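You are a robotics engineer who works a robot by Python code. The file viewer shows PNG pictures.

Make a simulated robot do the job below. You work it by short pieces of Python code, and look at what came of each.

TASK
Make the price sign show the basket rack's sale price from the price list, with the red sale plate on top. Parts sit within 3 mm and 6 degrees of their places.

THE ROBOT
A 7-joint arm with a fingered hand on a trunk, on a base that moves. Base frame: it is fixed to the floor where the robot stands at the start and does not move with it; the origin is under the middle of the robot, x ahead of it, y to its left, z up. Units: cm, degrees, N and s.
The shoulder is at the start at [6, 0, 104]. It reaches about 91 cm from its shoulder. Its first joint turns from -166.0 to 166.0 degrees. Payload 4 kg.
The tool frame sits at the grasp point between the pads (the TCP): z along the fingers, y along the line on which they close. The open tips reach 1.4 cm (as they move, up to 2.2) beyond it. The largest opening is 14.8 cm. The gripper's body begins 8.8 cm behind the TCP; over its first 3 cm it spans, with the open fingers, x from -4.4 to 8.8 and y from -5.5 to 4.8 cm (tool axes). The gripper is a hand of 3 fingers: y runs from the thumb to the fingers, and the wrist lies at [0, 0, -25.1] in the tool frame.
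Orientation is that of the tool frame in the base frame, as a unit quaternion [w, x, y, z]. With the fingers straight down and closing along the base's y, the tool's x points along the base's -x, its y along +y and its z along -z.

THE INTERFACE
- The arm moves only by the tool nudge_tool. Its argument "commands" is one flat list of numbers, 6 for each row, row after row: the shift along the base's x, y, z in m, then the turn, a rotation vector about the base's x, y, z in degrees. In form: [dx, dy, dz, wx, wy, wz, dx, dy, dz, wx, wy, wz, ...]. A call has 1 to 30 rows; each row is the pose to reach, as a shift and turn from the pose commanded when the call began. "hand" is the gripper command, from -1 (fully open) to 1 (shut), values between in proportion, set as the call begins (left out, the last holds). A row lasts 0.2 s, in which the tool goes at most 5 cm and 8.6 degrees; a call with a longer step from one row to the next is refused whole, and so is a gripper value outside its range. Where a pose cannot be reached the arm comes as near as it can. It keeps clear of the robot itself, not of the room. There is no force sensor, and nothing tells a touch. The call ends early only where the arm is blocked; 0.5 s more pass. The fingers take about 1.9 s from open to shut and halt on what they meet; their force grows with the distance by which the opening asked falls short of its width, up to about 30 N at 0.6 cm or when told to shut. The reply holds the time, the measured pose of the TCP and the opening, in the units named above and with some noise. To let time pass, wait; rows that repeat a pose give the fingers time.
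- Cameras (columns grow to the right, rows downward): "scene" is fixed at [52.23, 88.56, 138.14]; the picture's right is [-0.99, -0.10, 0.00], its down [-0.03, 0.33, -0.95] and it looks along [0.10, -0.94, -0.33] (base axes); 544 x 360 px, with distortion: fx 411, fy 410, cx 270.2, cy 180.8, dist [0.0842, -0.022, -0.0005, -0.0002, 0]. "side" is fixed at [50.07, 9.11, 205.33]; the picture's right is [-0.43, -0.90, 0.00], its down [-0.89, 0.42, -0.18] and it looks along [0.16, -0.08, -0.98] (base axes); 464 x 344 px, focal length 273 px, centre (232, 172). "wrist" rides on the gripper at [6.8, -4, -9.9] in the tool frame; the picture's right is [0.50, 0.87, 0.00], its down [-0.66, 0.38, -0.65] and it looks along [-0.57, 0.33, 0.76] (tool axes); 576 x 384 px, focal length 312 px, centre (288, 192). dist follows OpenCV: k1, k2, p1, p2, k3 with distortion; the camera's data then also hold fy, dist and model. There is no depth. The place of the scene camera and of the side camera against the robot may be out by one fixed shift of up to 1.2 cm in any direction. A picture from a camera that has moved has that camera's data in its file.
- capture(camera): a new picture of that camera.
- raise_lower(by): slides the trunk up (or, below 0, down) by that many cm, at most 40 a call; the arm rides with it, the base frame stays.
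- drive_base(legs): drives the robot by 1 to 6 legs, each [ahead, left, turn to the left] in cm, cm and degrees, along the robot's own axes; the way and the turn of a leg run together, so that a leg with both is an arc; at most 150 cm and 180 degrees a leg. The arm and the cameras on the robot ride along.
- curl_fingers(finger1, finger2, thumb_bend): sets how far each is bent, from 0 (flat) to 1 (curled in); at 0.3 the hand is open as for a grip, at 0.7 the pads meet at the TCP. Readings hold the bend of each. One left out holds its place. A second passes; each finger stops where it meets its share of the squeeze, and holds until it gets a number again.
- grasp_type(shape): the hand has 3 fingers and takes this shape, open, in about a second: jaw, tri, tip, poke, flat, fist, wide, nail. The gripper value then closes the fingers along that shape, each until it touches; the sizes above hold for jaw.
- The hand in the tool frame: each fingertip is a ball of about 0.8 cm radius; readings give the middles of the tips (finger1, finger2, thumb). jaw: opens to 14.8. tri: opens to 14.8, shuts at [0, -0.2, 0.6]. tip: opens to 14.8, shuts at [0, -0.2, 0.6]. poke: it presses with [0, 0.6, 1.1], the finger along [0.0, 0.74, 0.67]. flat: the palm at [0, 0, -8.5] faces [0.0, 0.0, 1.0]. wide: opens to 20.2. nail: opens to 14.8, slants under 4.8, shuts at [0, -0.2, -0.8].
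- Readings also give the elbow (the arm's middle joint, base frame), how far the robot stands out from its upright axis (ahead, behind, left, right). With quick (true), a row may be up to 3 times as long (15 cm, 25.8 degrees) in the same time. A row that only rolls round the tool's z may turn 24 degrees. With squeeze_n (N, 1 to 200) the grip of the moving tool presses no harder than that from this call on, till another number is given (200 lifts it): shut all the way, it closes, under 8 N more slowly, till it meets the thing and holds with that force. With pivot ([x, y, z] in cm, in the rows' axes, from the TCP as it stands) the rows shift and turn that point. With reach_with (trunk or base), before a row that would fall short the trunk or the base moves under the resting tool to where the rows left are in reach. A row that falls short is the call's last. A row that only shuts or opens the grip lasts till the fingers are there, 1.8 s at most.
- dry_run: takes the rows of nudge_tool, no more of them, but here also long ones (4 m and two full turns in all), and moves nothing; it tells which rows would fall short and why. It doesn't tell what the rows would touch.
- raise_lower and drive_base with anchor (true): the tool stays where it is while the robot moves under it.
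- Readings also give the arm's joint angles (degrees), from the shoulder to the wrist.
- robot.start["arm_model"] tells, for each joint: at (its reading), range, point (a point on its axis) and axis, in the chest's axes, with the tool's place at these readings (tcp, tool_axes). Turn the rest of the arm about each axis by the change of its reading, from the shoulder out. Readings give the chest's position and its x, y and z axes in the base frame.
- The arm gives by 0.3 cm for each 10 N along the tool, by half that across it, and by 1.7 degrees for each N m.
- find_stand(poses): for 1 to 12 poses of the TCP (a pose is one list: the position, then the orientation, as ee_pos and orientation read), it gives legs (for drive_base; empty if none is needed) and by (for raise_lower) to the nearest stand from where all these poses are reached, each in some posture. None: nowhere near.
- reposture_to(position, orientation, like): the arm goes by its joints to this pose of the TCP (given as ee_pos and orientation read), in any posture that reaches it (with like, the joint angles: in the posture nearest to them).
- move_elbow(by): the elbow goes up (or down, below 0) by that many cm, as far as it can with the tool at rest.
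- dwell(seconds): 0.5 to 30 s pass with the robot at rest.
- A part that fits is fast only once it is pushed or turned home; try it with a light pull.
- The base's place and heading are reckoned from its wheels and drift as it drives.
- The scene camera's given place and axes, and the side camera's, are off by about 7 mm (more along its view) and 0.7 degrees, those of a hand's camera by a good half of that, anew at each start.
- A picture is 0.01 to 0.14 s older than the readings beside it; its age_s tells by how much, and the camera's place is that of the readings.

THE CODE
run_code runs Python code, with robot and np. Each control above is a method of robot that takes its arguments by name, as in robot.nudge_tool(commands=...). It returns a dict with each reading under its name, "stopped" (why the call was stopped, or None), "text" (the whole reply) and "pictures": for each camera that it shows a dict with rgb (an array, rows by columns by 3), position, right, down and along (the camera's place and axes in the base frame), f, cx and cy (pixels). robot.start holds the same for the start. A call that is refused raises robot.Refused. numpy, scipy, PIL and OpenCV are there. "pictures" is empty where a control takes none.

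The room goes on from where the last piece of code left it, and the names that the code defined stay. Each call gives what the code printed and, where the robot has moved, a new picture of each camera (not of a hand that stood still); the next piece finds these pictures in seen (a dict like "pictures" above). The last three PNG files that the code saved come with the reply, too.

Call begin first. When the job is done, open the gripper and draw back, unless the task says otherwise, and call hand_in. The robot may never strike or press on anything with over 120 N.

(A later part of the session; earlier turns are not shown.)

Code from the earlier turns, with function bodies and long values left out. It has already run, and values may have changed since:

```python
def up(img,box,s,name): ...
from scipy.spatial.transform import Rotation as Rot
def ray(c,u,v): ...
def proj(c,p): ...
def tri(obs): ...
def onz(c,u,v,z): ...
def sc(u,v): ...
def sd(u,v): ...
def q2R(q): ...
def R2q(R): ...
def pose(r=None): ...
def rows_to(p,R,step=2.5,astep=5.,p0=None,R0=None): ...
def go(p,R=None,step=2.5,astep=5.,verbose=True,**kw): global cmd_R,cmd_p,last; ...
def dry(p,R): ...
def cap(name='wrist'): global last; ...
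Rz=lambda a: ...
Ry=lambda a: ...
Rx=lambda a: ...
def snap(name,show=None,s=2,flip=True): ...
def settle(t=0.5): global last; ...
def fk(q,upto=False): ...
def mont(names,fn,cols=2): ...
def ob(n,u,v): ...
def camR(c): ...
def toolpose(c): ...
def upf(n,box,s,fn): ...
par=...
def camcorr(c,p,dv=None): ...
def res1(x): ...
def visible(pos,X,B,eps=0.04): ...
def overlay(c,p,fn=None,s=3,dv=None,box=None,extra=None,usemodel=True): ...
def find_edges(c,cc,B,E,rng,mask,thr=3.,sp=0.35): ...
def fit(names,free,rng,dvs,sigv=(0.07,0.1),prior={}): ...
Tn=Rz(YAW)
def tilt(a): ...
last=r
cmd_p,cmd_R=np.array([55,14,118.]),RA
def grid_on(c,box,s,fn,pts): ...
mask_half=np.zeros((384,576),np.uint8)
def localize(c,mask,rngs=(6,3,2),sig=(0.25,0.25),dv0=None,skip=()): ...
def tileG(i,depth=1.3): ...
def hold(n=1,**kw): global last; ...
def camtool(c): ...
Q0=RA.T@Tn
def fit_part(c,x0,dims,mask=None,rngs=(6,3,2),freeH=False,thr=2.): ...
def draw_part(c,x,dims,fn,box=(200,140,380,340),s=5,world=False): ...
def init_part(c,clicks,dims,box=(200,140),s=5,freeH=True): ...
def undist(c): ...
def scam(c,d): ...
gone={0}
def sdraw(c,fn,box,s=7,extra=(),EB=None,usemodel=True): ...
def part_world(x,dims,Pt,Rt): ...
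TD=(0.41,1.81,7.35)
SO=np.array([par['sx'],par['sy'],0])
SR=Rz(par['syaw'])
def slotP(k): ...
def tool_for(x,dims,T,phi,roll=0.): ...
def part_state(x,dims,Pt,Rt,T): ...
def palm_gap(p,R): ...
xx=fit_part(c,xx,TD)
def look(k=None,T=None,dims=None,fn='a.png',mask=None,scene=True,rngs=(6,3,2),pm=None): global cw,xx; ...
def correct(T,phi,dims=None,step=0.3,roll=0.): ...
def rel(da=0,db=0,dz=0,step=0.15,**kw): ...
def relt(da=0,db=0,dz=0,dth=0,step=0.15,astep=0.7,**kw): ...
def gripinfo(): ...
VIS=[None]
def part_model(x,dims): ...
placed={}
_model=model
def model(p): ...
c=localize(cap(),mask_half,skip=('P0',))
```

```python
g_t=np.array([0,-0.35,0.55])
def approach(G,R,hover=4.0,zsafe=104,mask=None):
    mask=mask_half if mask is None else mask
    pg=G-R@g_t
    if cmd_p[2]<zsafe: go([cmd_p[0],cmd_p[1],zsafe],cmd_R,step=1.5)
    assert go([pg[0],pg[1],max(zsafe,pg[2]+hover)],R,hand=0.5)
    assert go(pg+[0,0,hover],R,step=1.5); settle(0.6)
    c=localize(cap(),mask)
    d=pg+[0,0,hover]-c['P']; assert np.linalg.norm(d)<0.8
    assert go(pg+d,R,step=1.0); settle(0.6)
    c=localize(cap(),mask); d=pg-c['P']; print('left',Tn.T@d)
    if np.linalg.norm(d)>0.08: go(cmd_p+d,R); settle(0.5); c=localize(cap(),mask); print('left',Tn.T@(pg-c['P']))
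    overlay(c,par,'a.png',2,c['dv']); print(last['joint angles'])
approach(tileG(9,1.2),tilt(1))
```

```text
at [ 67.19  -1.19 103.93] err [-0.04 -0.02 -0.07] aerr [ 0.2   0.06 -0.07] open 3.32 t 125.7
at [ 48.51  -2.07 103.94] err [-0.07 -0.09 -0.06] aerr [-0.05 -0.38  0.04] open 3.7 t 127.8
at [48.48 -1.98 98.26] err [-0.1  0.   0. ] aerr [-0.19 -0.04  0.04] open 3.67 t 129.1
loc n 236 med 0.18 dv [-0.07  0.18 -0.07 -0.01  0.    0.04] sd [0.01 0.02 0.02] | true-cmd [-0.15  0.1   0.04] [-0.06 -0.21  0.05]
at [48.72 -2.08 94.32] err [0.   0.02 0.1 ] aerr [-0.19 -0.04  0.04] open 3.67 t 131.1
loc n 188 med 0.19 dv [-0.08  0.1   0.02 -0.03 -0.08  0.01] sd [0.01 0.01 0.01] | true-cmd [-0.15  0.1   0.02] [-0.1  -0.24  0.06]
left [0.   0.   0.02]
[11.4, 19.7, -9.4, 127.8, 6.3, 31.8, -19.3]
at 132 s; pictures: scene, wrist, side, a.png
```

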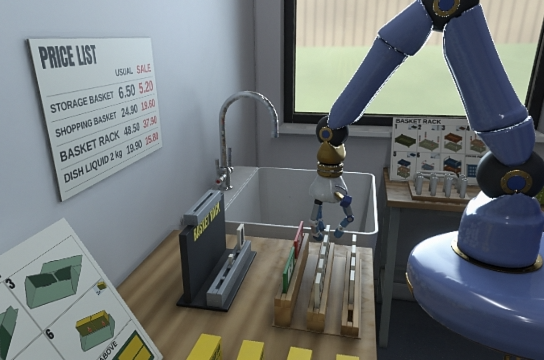

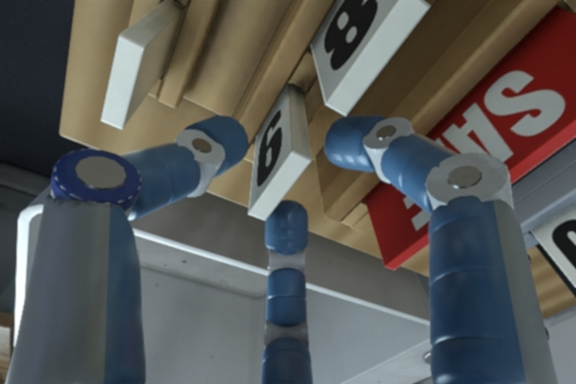

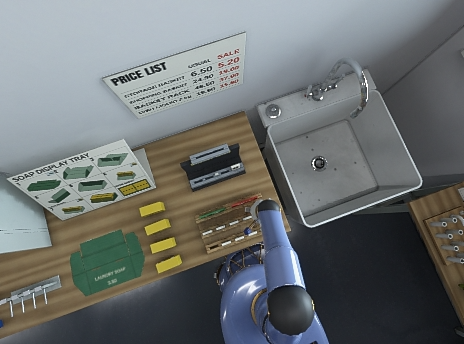

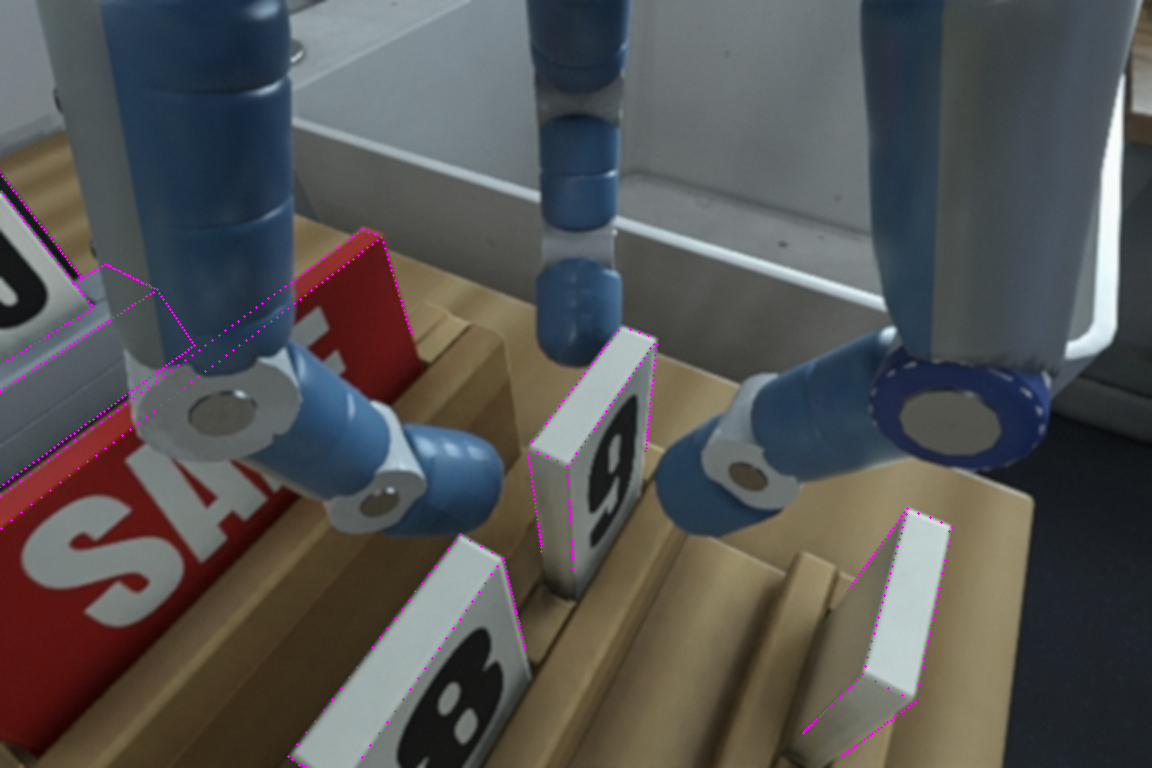

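```python
def pick(i,dims=None,x0=(0,-.35,-.7,0,-2,0),top=106,pm=None):
    global xx
    dims=dims or TD
    hold(1,hand=1,squeeze_n=8); settle(1.0); print(last['opening'],last['fingertips'])
    rel(0,0,2.4,step=0.3); rel(0,0,2.0,step=0.6); gone.add(i)
    go([cmd_p[0],cmd_p[1],top],cmd_R,step=1.2); settle(0.6)
    c=cap(); xx=fit_part(c,np.array(x0,float),dims,rngs=(8,5,3,2),mask=pm); draw_part(c,xx,dims,'a.png'); print(last['opening'],last['fingertips'])
pick(9)
```

```text
open 1.01 [[1.14, 0.73, 0.8], [-0.95, 0.59, 0.71], [-0.01, -1.44, 0.54]] [0.66, 0.68, 0.66] None
0.92 [[0.72, 0.48, 0.54], [-0.76, 0.51, 0.45], [0.0, -1.37, 0.59]]
at [48.69 -2.02 96.6 ] err [-0.03  0.08 -0.02] aerr [-0.19 -0.04  0.04] open 0.89 t 136.3
at [48.62 -2.13 98.67] err [-0.1  -0.03  0.05] aerr [-0.12 -0.13  0.04] open 0.9 t 137.5
at [ 48.74  -2.07 105.95] err [ 0.02  0.03 -0.05] aerr [-0.12 -0.13  0.04] open 0.9 t 139.2
part n 227 med 0.15 [ 0.04 -0.52 -0.75 -0.4  -3.95  0.87  7.35] sd [0.03 0.02 0.05 0.2  0.11 0.23 0.  ]
0.9 [[0.86, 0.42, 0.5], [-0.76, 0.51, 0.45], [0.0, -1.37, 0.59]]
at 140 s; pictures: scene, wrist, side, a.png
```

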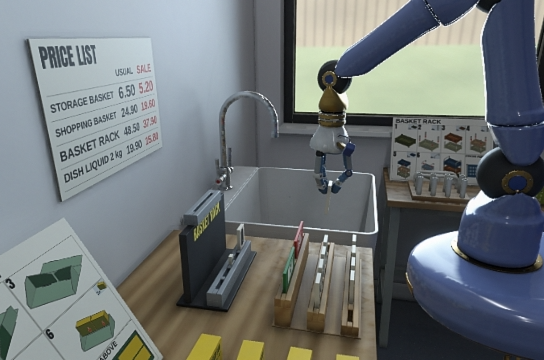

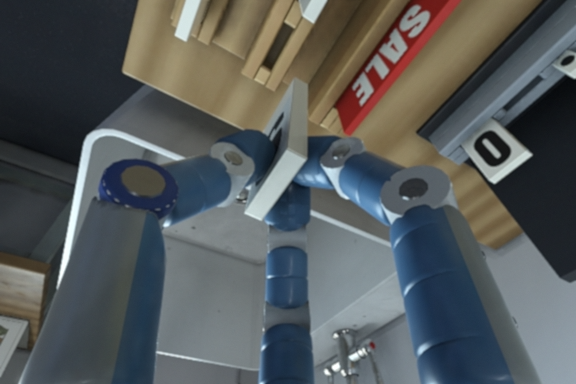

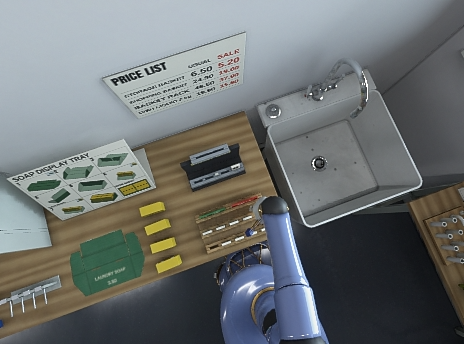

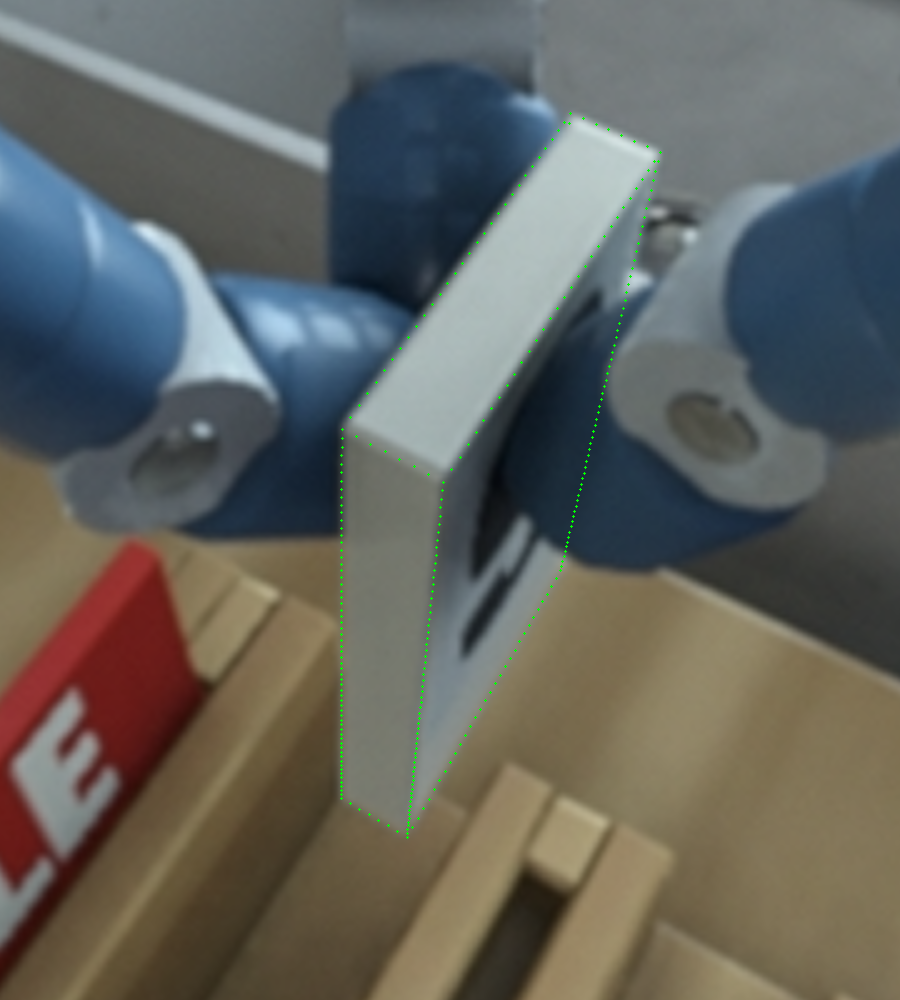

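```python
def carry(k,phi=7.5):
    p,R=tool_for(xx,TD,slotP(k)+SR@np.array([-0.1,0,1.0]),phi)
    print('palm gap at mouth',palm_gap(p-[0,0,1.7],R))
    assert go([p[0]-6,p[1]+0.6,106],R,step=2.0); assert go(p+[-2.5,0.27,2.5],R,step=1.5); assert go(p,R,step=0.7); settle(0.6)
    return look(k)
e,w=carry(2)
```

```text
palm gap at mouth (0.69, 1.53)
at [ 63.86   3.96 105.91] err [-0.01  0.08 -0.09] aerr [-0.02  0.09  0.11] open 0.9 t 142.1
at [67.37  3.56 98.84] err [-0.    0.01 -0.03] aerr [0.05 0.   0.11] open 0.9 t 143.7
at [69.94  3.27 96.28] err [ 0.07 -0.01 -0.09] aerr [0.05 0.   0.11] open 0.9 t 145.3
part n 225 med 0.17 [ 0.03 -0.52 -0.73 -0.15 -4.09  0.84  7.35] sd [0.04 0.02 0.05 0.24 0.11 0.24 0.  ]
loc n 81 med 0.16 dv [-0.25  0.07 -0.01  0.05 -0.23 -0.01] sd [0.02 0.04 0.01] | true-cmd [-0.1   0.03 -0.08] [-0.03 -0.25  0.  ]
bottom-target (a,b,z) [-0.15  0.04  0.91] rot [ 0.22 -7.9  -0.02] palm gap (1.27, 1.67)
at 146 s; pictures: scene, wrist, side, a.png, s.png
```

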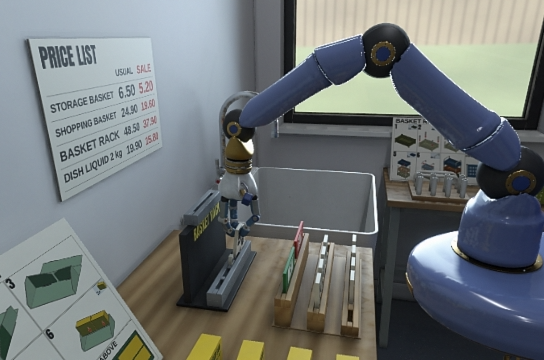

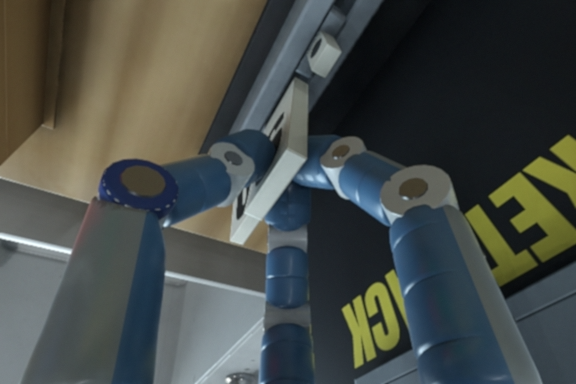

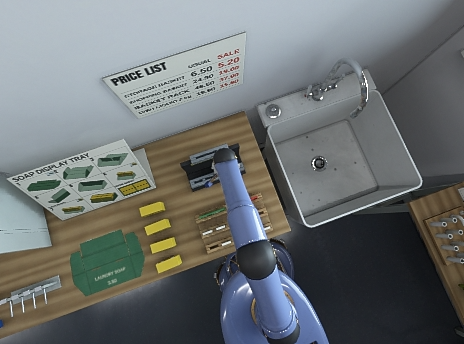

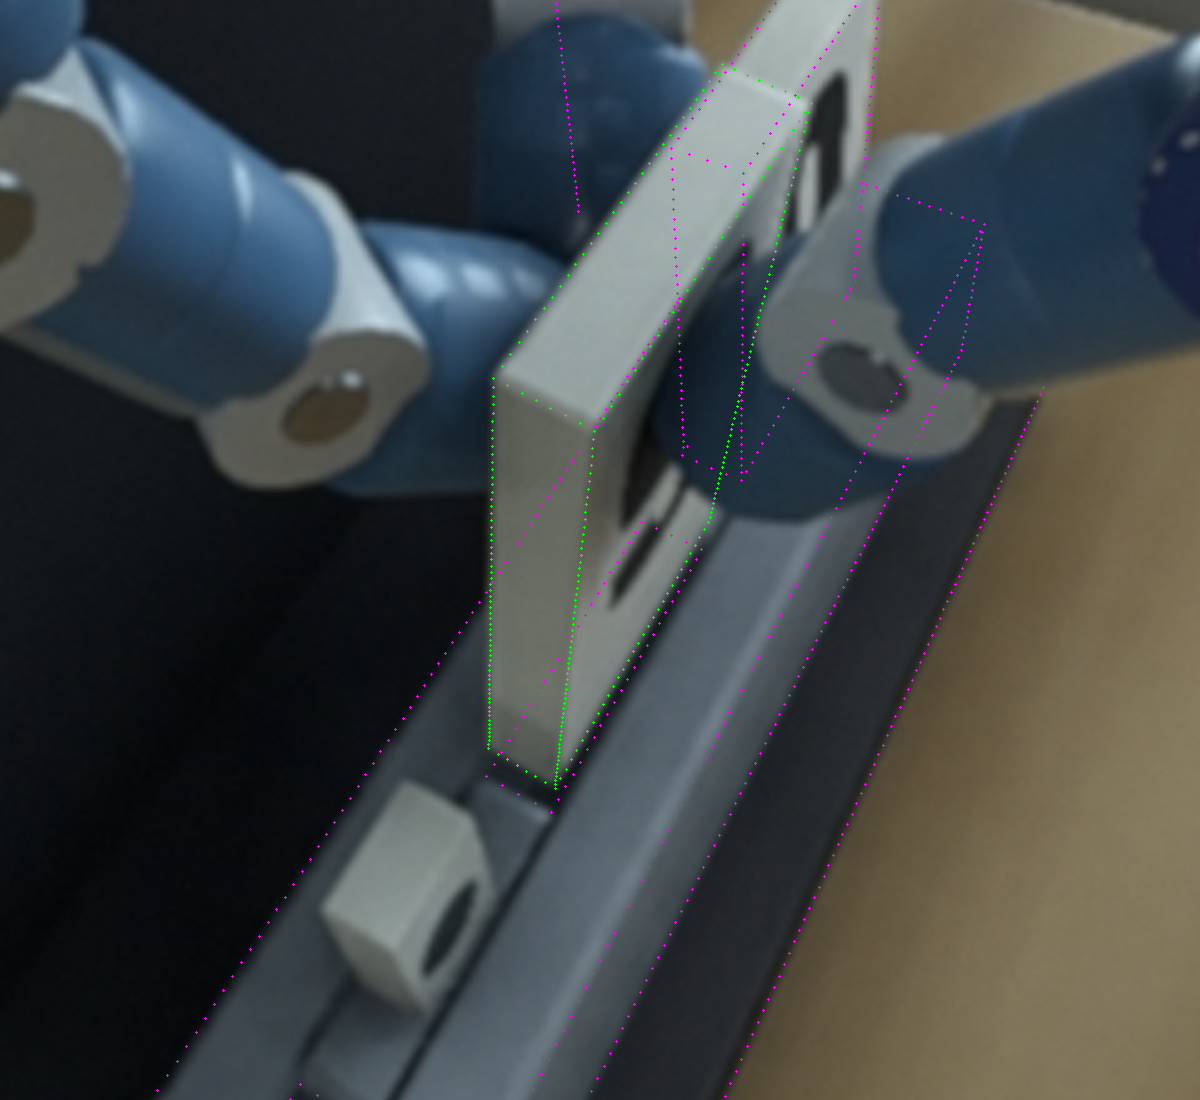

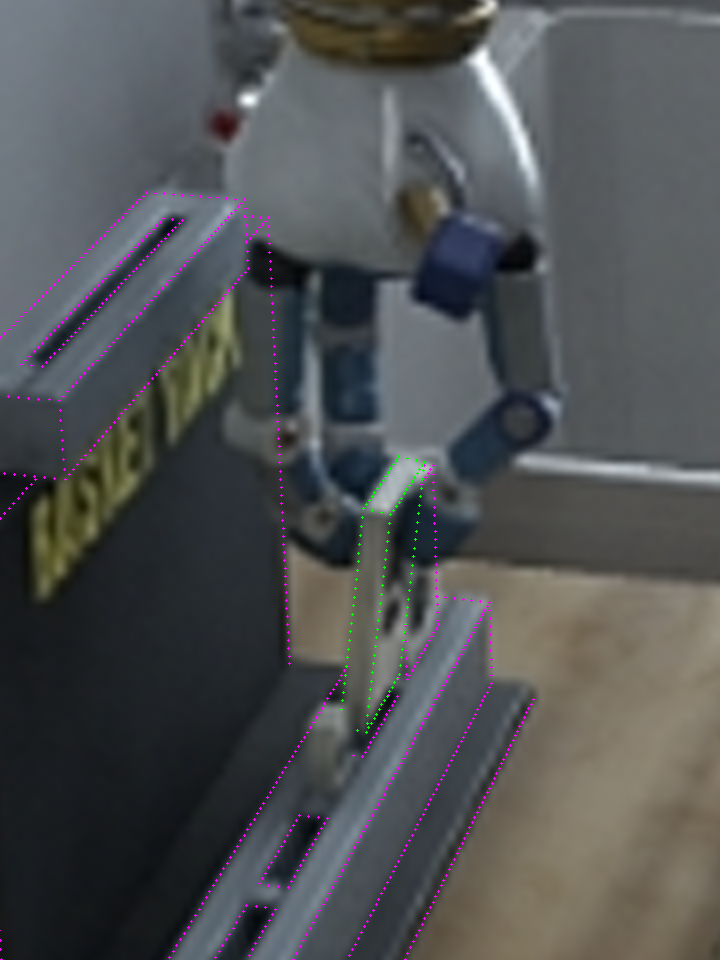

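```python
def enter(k,phi=7.0):
    tgt=np.array([-0.05,0,0.25])
    correct(slotP(k)+SR@tgt,phi); settle(0.5); e,w=look(k,fn=None,scene=False)
    for i in range(3):
        d=tgt-e
        if abs(d[0])<0.06 and abs(d[1])<0.06: break
        rel(d[0]*0.8,d[1]*0.8,0); settle(0.5); e,w=look(k,fn=None,scene=False)
    d=tgt-e
    if abs(d[0])>0.12 or abs(d[1])>0.12: print('not aligned'); return look(k)
    rel(0.07,0,-0.5-e[2]); settle(0.5)
    VIS[0]=6.3; e,w=look(k); gripinfo(); return e,w
e,w=enter(2)
```

```text
at [70.05  3.3  95.64] err [-0.03  0.05 -0.08] aerr [-0.16  0.16  0.26] open 0.9 t 146.8
part n 226 med 0.13 [ 0.02 -0.52 -0.72 -0.25 -4.28  0.88  7.35] sd [0.04 0.02 0.05 0.24 0.11 0.24 0.  ]
loc n 80 med 0.18 dv [-0.14 -0.04  0.02 -0.03 -0.18 -0.02] sd [0.02 0.04 0.02] | true-cmd [-0.19 -0.04 -0.07] [ 0.07 -0.12  0.05]
bottom-target (a,b,z) [-0.13 -0.07  0.25] rot [ 0.   -7.06  0.07] palm gap (0.61, 1.4)
at [70.05  3.29 95.66] err [-0.1  -0.01 -0.06] aerr [-0.01 -0.01  0.02] open 0.9 t 147.6
part n 226 med 0.12 [ 0.02 -0.51 -0.72 -0.24 -4.27  0.84  7.35] sd [0.03 0.02 0.05 0.22 0.11 0.24 0.  ]
loc n 80 med 0.16 dv [-0.15 -0.04  0.02 -0.03 -0.18 -0.03] sd [0.02 0.04 0.02] | true-cmd [-0.26 -0.1  -0.07] [ 0.07 -0.13  0.05]
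bottom-target (a,b,z) [-0.13 -0.08  0.25] rot [ 0.01 -7.06  0.04] palm gap (0.61, 1.4)
at [70.18  3.41 95.63] err [-0.04  0.06 -0.09] aerr [-0.01 -0.01  0.02] open 0.9 t 148.5
part n 225 med 0.18 [ 0.02 -0.52 -0.73 -0.35 -4.25  0.66  7.35] sd [0.04 0.02 0.05 0.23 0.11 0.23 0.  ]
loc n 82 med 0.14 dv [-0.3  -0.01  0.1   0.02 -0.15 -0.07] sd [0.02 0.04 0.02] | true-cmd [-0.24 -0.03 -0.1 ] [-0.01 -0.17  0.05]
bottom-target (a,b,z) [-0.05  0.04  0.23] rot [-0.17 -7.06 -0.14] palm gap (0.53, 1.32)
at [70.24  3.43 94.9 ] err [-0.05  0.09 -0.09] aerr [-0.01 -0.01  0.02] open 0.9 t 150.4
part n 171 med 0.13 [ 0.   -0.52 -0.74  1.26 -3.37  0.58  7.35] sd [0.04 0.02 0.06 0.58 0.35 0.32 0.  ]
loc n 88 med 0.19 dv [-0.16  0.08  0.05 -0.   -0.18 -0.07] sd [0.02 0.04 0.02] | true-cmd [-0.24 -0.01 -0.07] [-0.07 -0.15 -0.  ]
bottom-target (a,b,z) [-0.09  0.23 -0.47] rot [ 1.38 -6.18 -0.23] palm gap (0.41, 1.25)
grip [-0.64 -3.54 94.45] top [-0.88 -3.53 95.63] hand tilt 2.8 [[0.86, 0.42, 0.5], [-0.76, 0.51, 0.45], [0.0, -1.37, 0.59]]
at 151 s; pictures: scene, wrist, side, a.png, s.png
```

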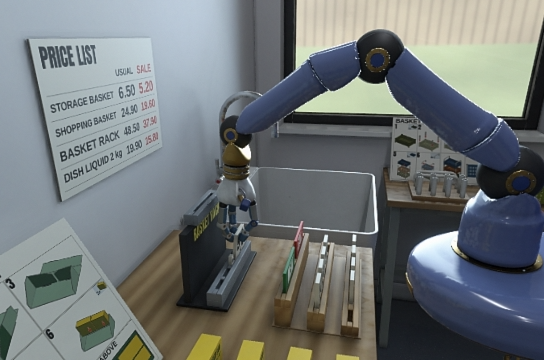

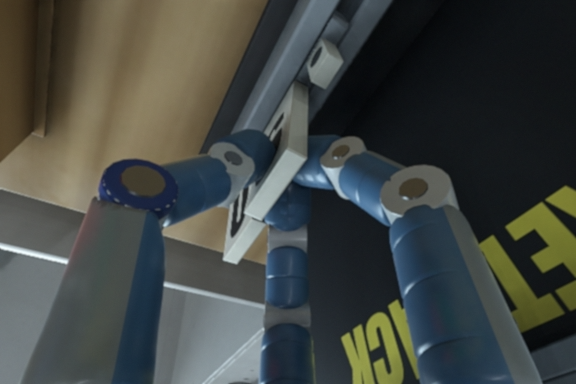

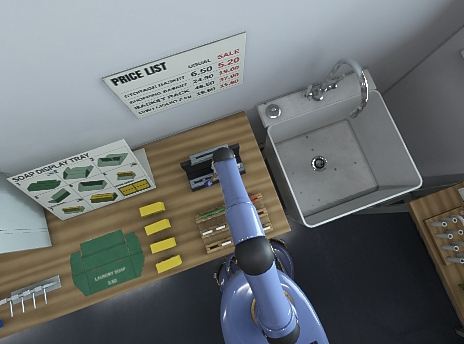

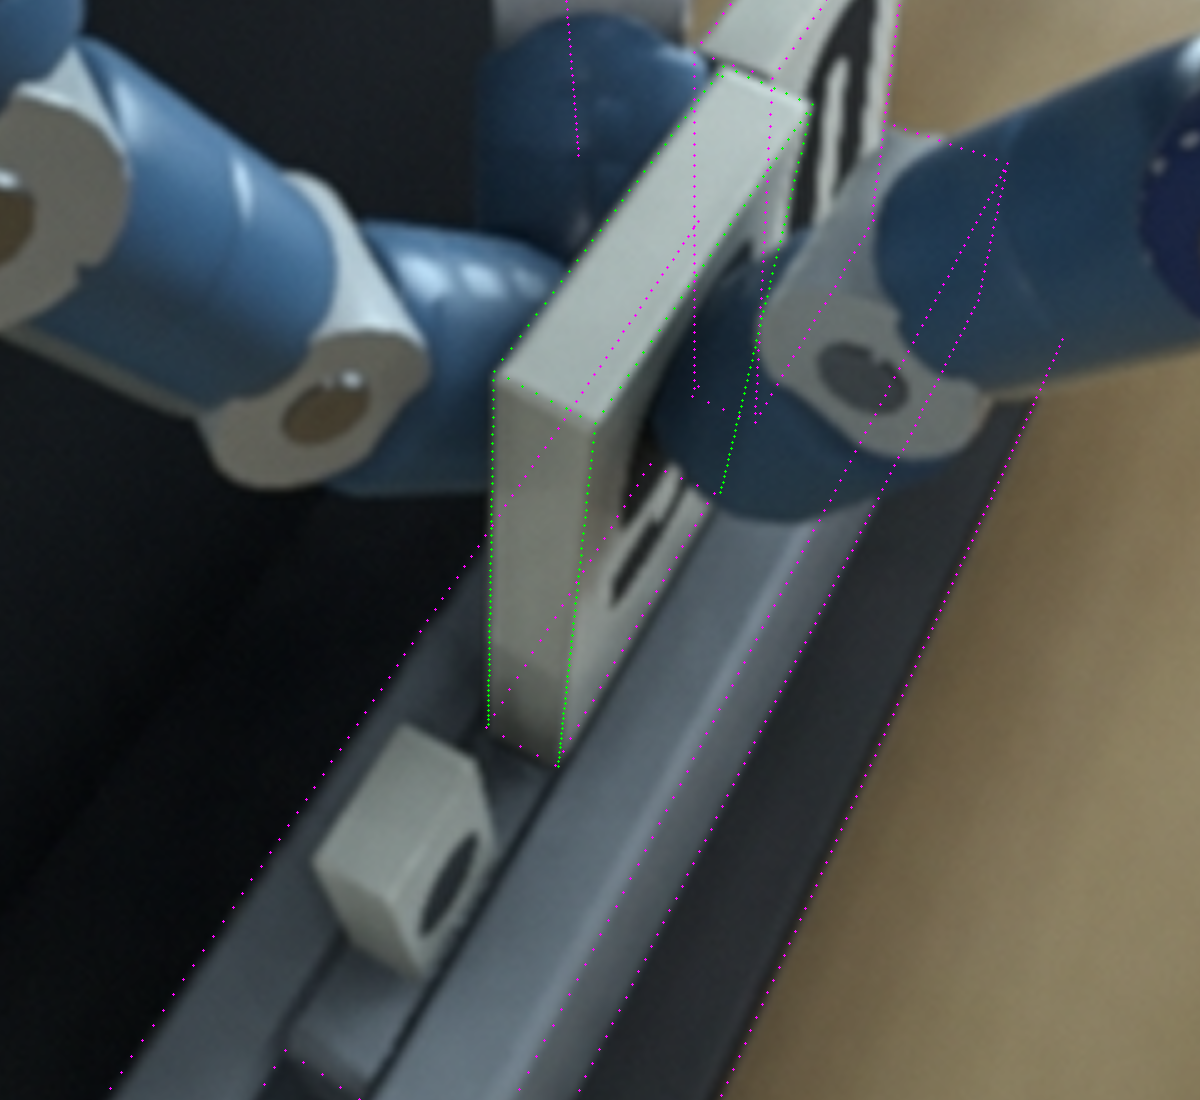

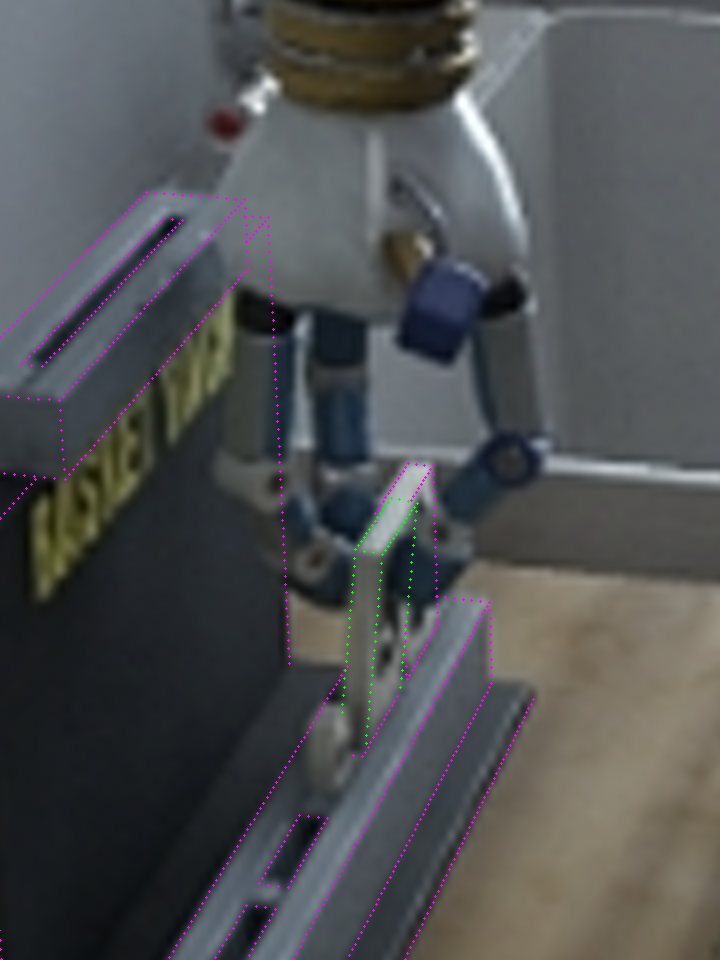

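```python
def home(k):
    global xx
    top=SR.T@(cw['P']+cw['R']@xx[:3]-SO); th=np.degrees(np.arcsin((SR.T@cw['R'])[0,2]))
    gy=xx[1]+0.03; G=SR.T@(cw['P']+cw['R']@np.array([0,gy,0.45])-SO)
    da=-0.05-G[0]; dz=94.5-top[2]-0.15; dth=9-th
    relt(0.25*da,0,0.4*dz,0.35*dth); relt(0.75*da,0,0.6*dz,0.65*dth); settle(0.5)
    VIS[0]=5.2; xx[3]=-0.3; xx[4]=8; xx[1]+=0.27
    e,w=look(k,rngs=(8,5,3,2)); gripinfo()
home(2)
```

```text
at [70.41  3.52 94.36] err [-0.04  0.2  -0.12] aerr [-0.14  0.3   0.17] open 0.9 t 152.0
at [70.94  3.36 93.84] err [-0.04  0.09  0.11] aerr [ 0.28 -0.    0.01] open 0.9 t 153.6
part n 170 med 0.16 [ 0.11 -0.23 -0.88  0.97 10.91  1.84  7.35] sd [0.04 0.03 0.06 0.64 0.58 0.38 0.  ]
loc n 95 med 0.20 dv [-0.23 -0.05 -0.11  0.01 -0.21 -0.1 ] sd [0.02 0.03 0.04] | true-cmd [-0.25  0.02  0.08] [ 0.28 -0.29  0.04]
bottom-target (a,b,z) [-0.23  0.37 -1.49] rot [1.45 1.76 1.16] palm gap (0.71, 1.56)
grip [ 0.1  -3.5  93.31] top [-0.   -3.4  94.64] hand tilt 9.1 [[0.81, 0.55, 0.55], [-0.76, 0.51, 0.45], [0.0, -1.37, 0.59]]
at 154 s; pictures: scene, wrist, side, a.png, s.png
```

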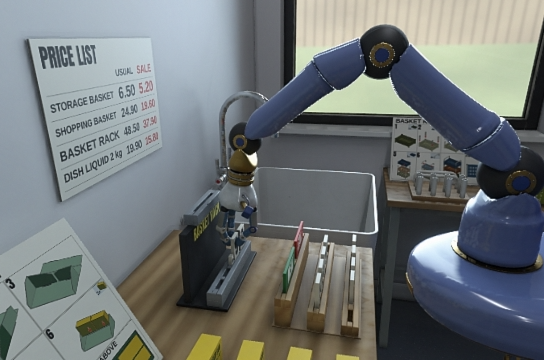

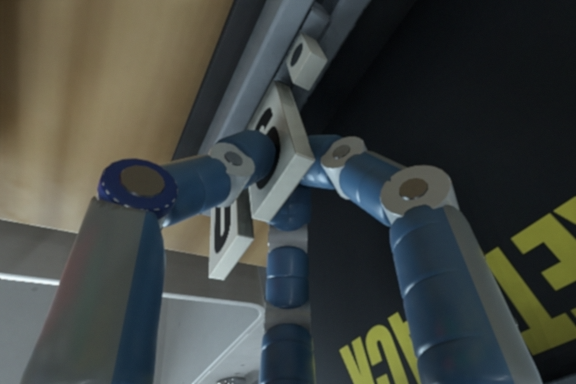

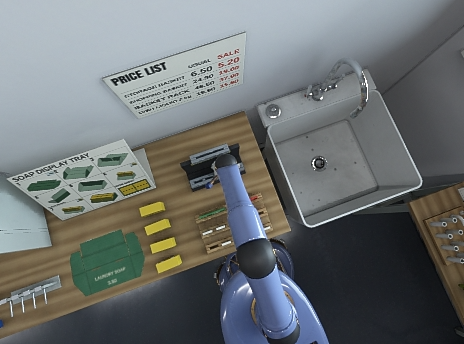

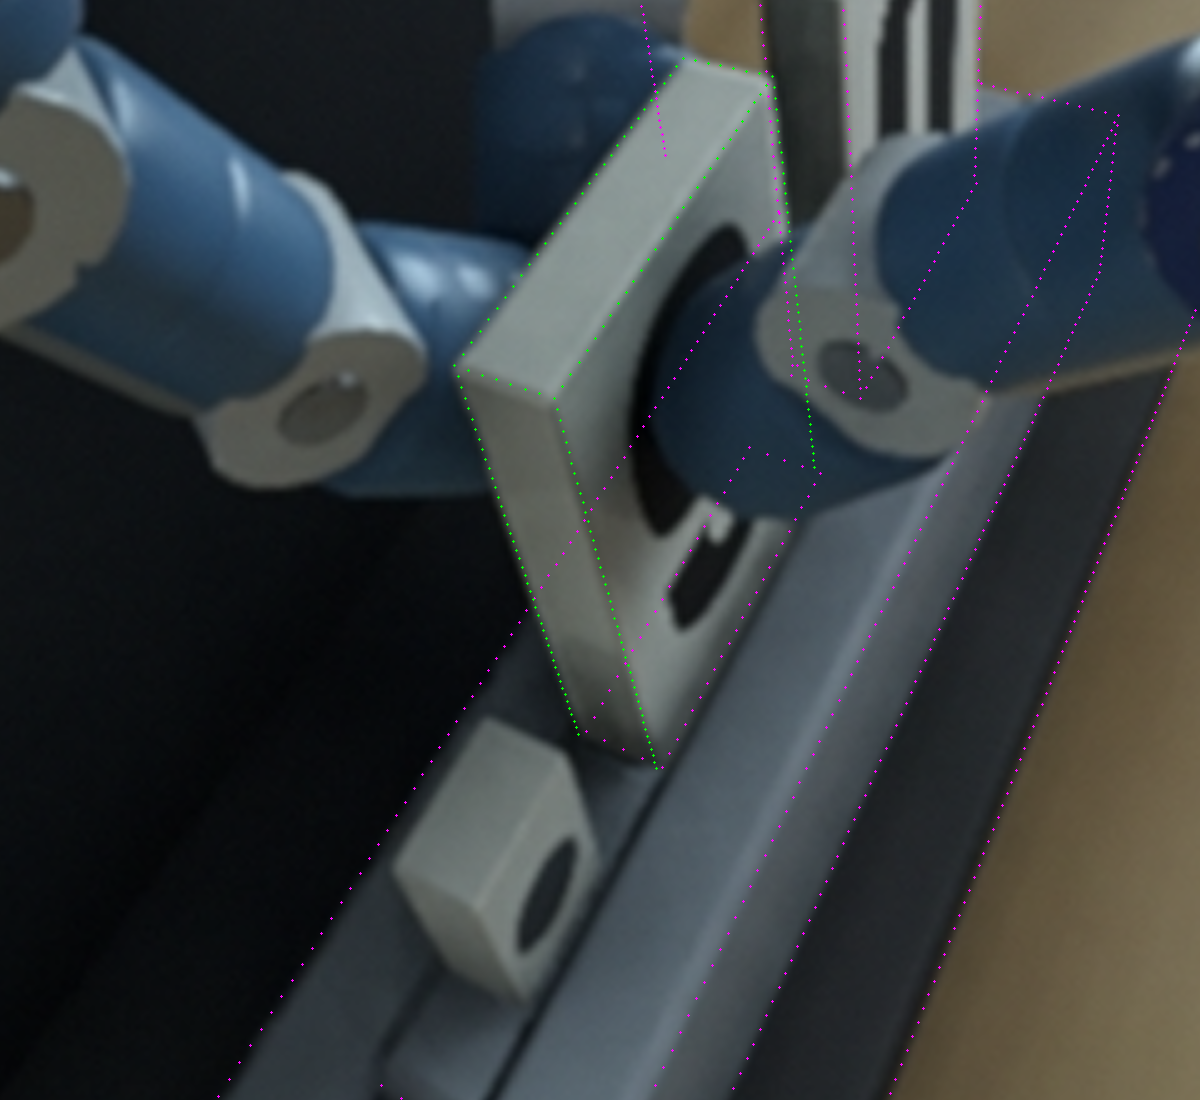

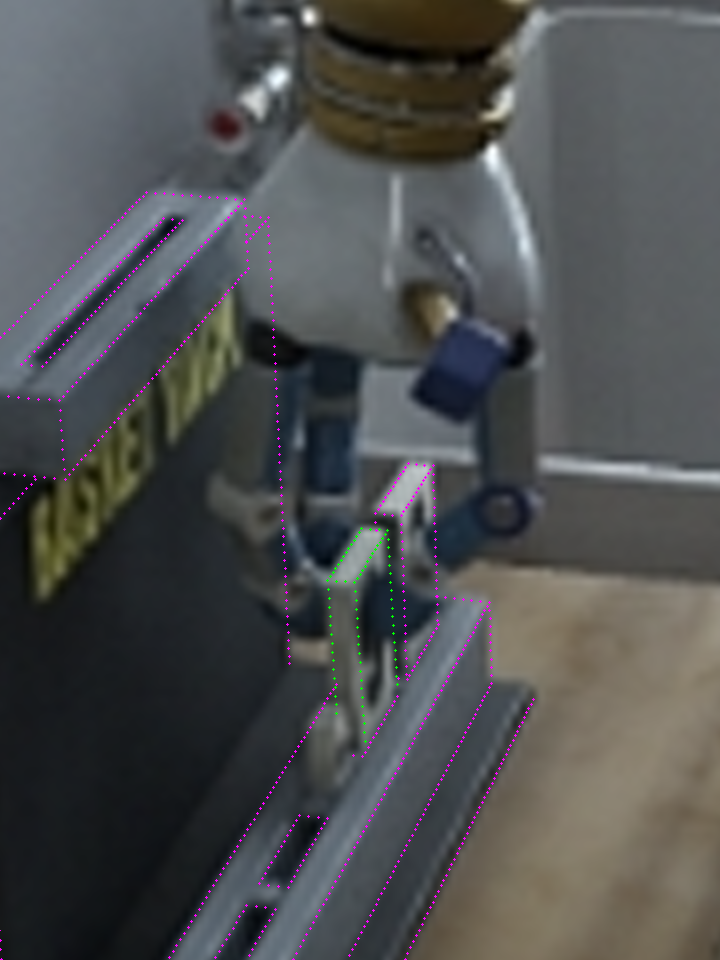

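```python
def release(k,name):
    rel(0,0,-0.15); rel(0,0,0.3); hold(2,hand=0.55); settle(0.5)
    rel(0,0,3.8,step=0.6); rel(-3,0,3,step=1.0); settle(0.5)
    VIS[0]=None
    placed[name]=(slotP(k)+[0,0,5.65],SR,TD,5.5)
    c=localize(cap(),mask_half,skip=(name,)); overlay(c,par,'a.png',4,c['dv'],box=(140,100,440,384))
release(2,'P9')
```

```text
at [70.87  3.22 93.7 ] err [-0.11 -0.05  0.12] aerr [ 0.28 -0.    0.01] open 0.92 t 154.8
at [70.9   3.27 93.72] err [-0.08  0.   -0.16] aerr [0.29 0.16 0.01] open 0.92 t 155.4
open 3.16 [[2.1, 1.18, 0.55], [-2.11, 1.32, 0.6], [0.01, -2.46, 0.67]] [0.61, 0.61, 0.62] None
at [70.94  3.32 97.62] err [-0.04  0.05 -0.06] aerr [ 0.27 -0.16  0.01] open 3.14 t 159.3
at [ 67.93   3.51 100.56] err [-0.06 -0.08 -0.12] aerr [ 0.25 -0.33  0.09] open 3.14 t 160.7
loc n 194 med 0.25 dv [-0.23 -0.09  0.03 -0.1  -0.15  0.05] sd [0.03 0.04 0.02] | true-cmd [-0.24 -0.08 -0.1 ] [ 0.24 -0.35  0.1 ]
at 161 s; pictures: scene, wrist, side, a.png
```

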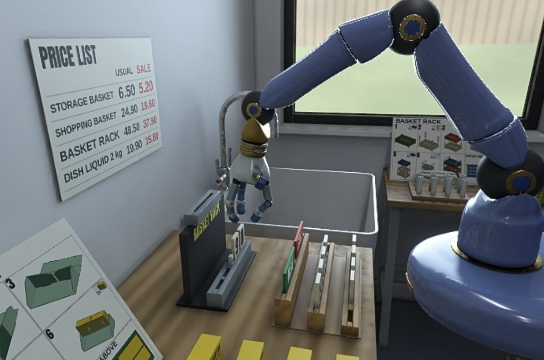

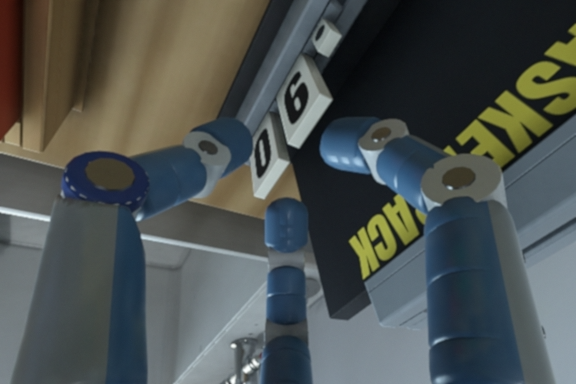

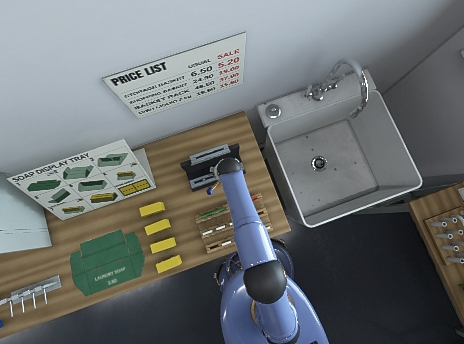

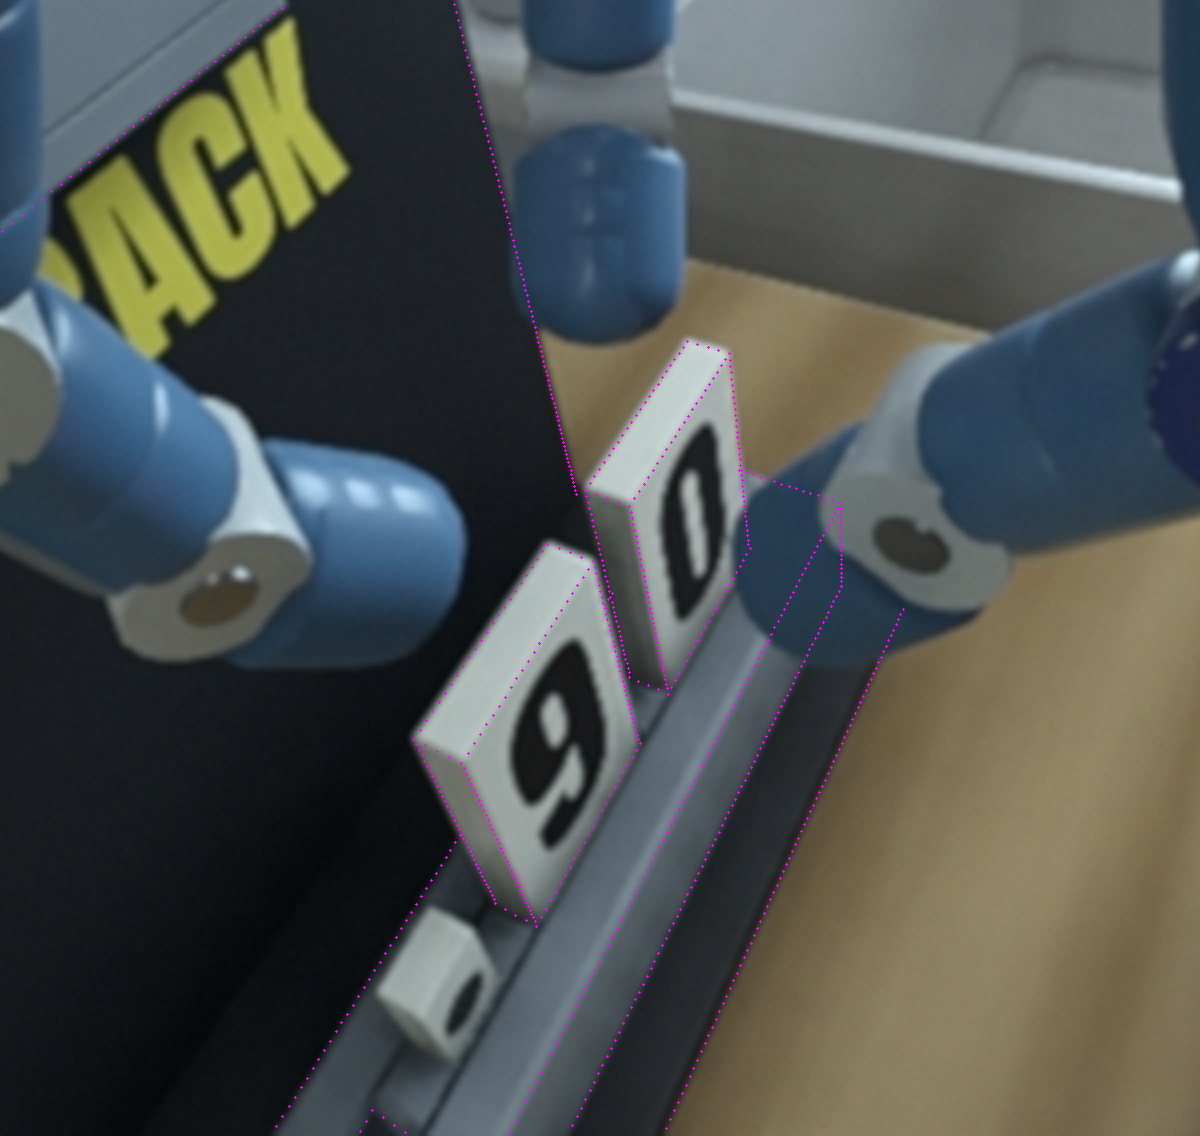

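```python
approach(tileG(7,1.2),tilt(1))
```

```text
at [ 67.86   3.64 103.89] err [-0.13  0.05 -0.11] aerr [ 0.18 -0.25  0.08] open 3.14 t 162.2
at [ 49.93   9.09 103.91] err [ 0.13 -0.01 -0.09] aerr [-0.28 -0.12  0.2 ] open 3.54 t 164.3
at [49.78  9.2  98.26] err [-0.02  0.1   0.  ] aerr [-0.26  0.2   0.2 ] open 3.54 t 165.5
loc n 371 med 0.17 dv [ 0.04  0.12  0.03 -0.1  -0.03 -0.02] sd [0.01 0.01 0.01] | true-cmd [-0.11  0.05  0.  ] [-0.24 -0.    0.16]
at [49.9   8.98 94.18] err [ 0.   -0.06 -0.08] aerr [-0.26  0.2   0.2 ] open 3.54 t 167.4
loc n 308 med 0.25 dv [-0.01  0.05  0.01 -0.02 -0.07 -0.04] sd [0.   0.01 0.01] | true-cmd [-0.03  0.02 -0.02] [-0.26 -0.03  0.15]
left [-0.07  0.03  0.02]
at [49.67  9.05 94.34] err [-0.16 -0.03  0.06] aerr [-0.27  0.04  0.2 ] open 3.54 t 168.6
loc n 313 med 0.23 dv [ 0.    0.06  0.05 -0.02 -0.04 -0.06] sd [0.   0.01 0.01] | true-cmd [-0.04 -0.01  0.01] [-0.26 -0.02  0.16]
left [ 0.01  0.03 -0.03]
[-2.4, 18.5, -4.2, 129.4, 2.0, 31.2, 2.8]
at 169 s; pictures: scene, wrist, side, a.png
```

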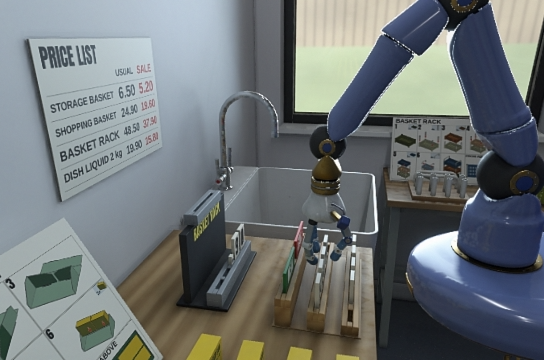

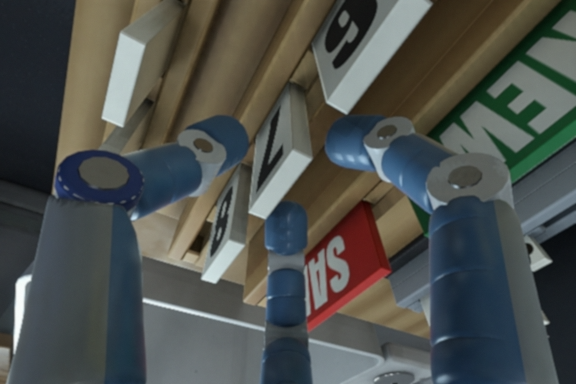

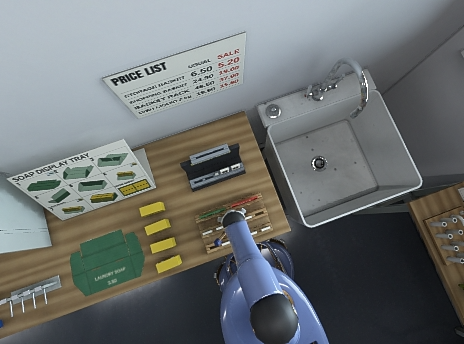

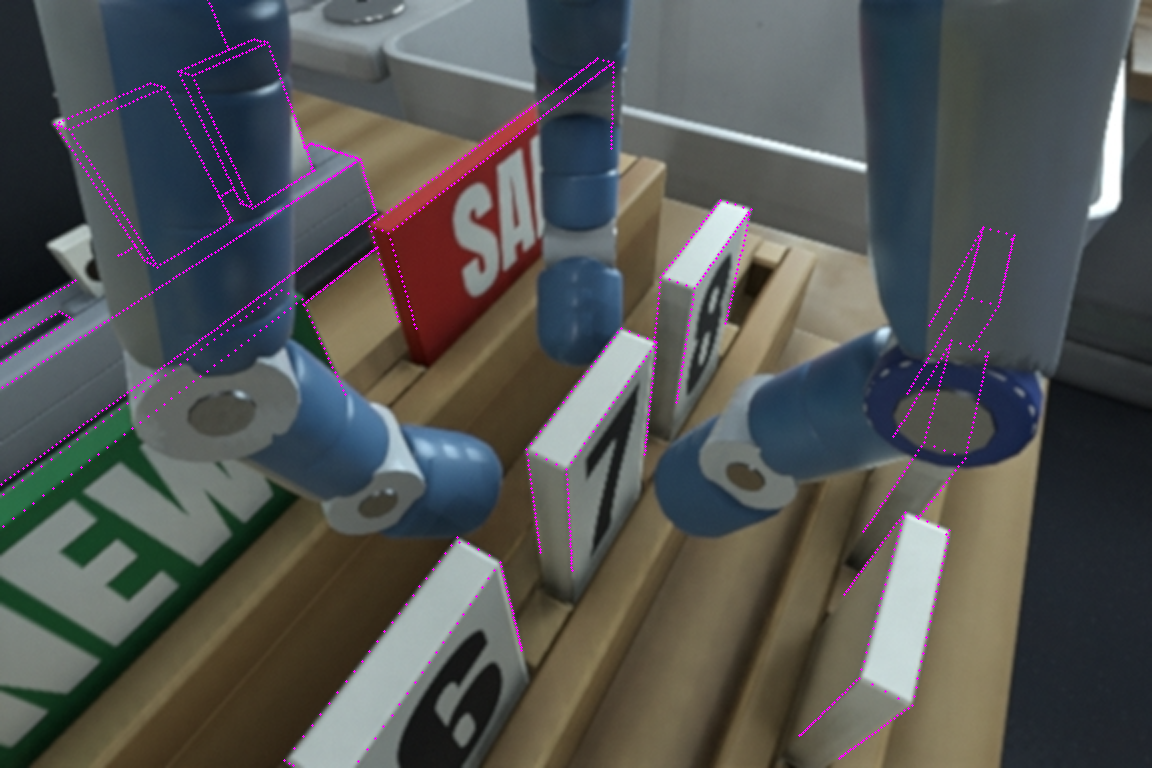

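```python
pick(7,x0=(0,-.45,-.72,0,-3,0))
```

```text
open 0.84 [[1.11, 0.81, 0.53], [-0.86, 0.68, 0.79], [-0.03, -1.29, 0.73]] [0.66, 0.68, 0.68] None
0.82 [[0.81, 0.54, 0.42], [-0.73, 0.61, 0.5], [0.06, -1.32, 0.6]]
at [49.79  9.01 96.58] err [-0.04 -0.07 -0.1 ] aerr [-0.27  0.04  0.2 ] open 0.75 t 173.6
at [49.8   9.02 98.65] err [-0.03 -0.06 -0.03] aerr [-0.27  0.04  0.2 ] open 0.82 t 174.8
at [ 49.92   9.09 105.94] err [ 0.09  0.01 -0.06] aerr [-0.27  0.04  0.2 ] open 0.88 t 176.7
part n 232 med 0.12 [ 0.12 -0.43 -0.77  0.08 -4.25  0.18  7.35] sd [0.03 0.02 0.04 0.2  0.1  0.22 0.  ]
0.88 [[0.8, 0.6, 0.39], [-0.7, 0.64, 0.51], [0.05, -1.25, 0.53]]
at 177 s; pictures: scene, wrist, side, a.png
```

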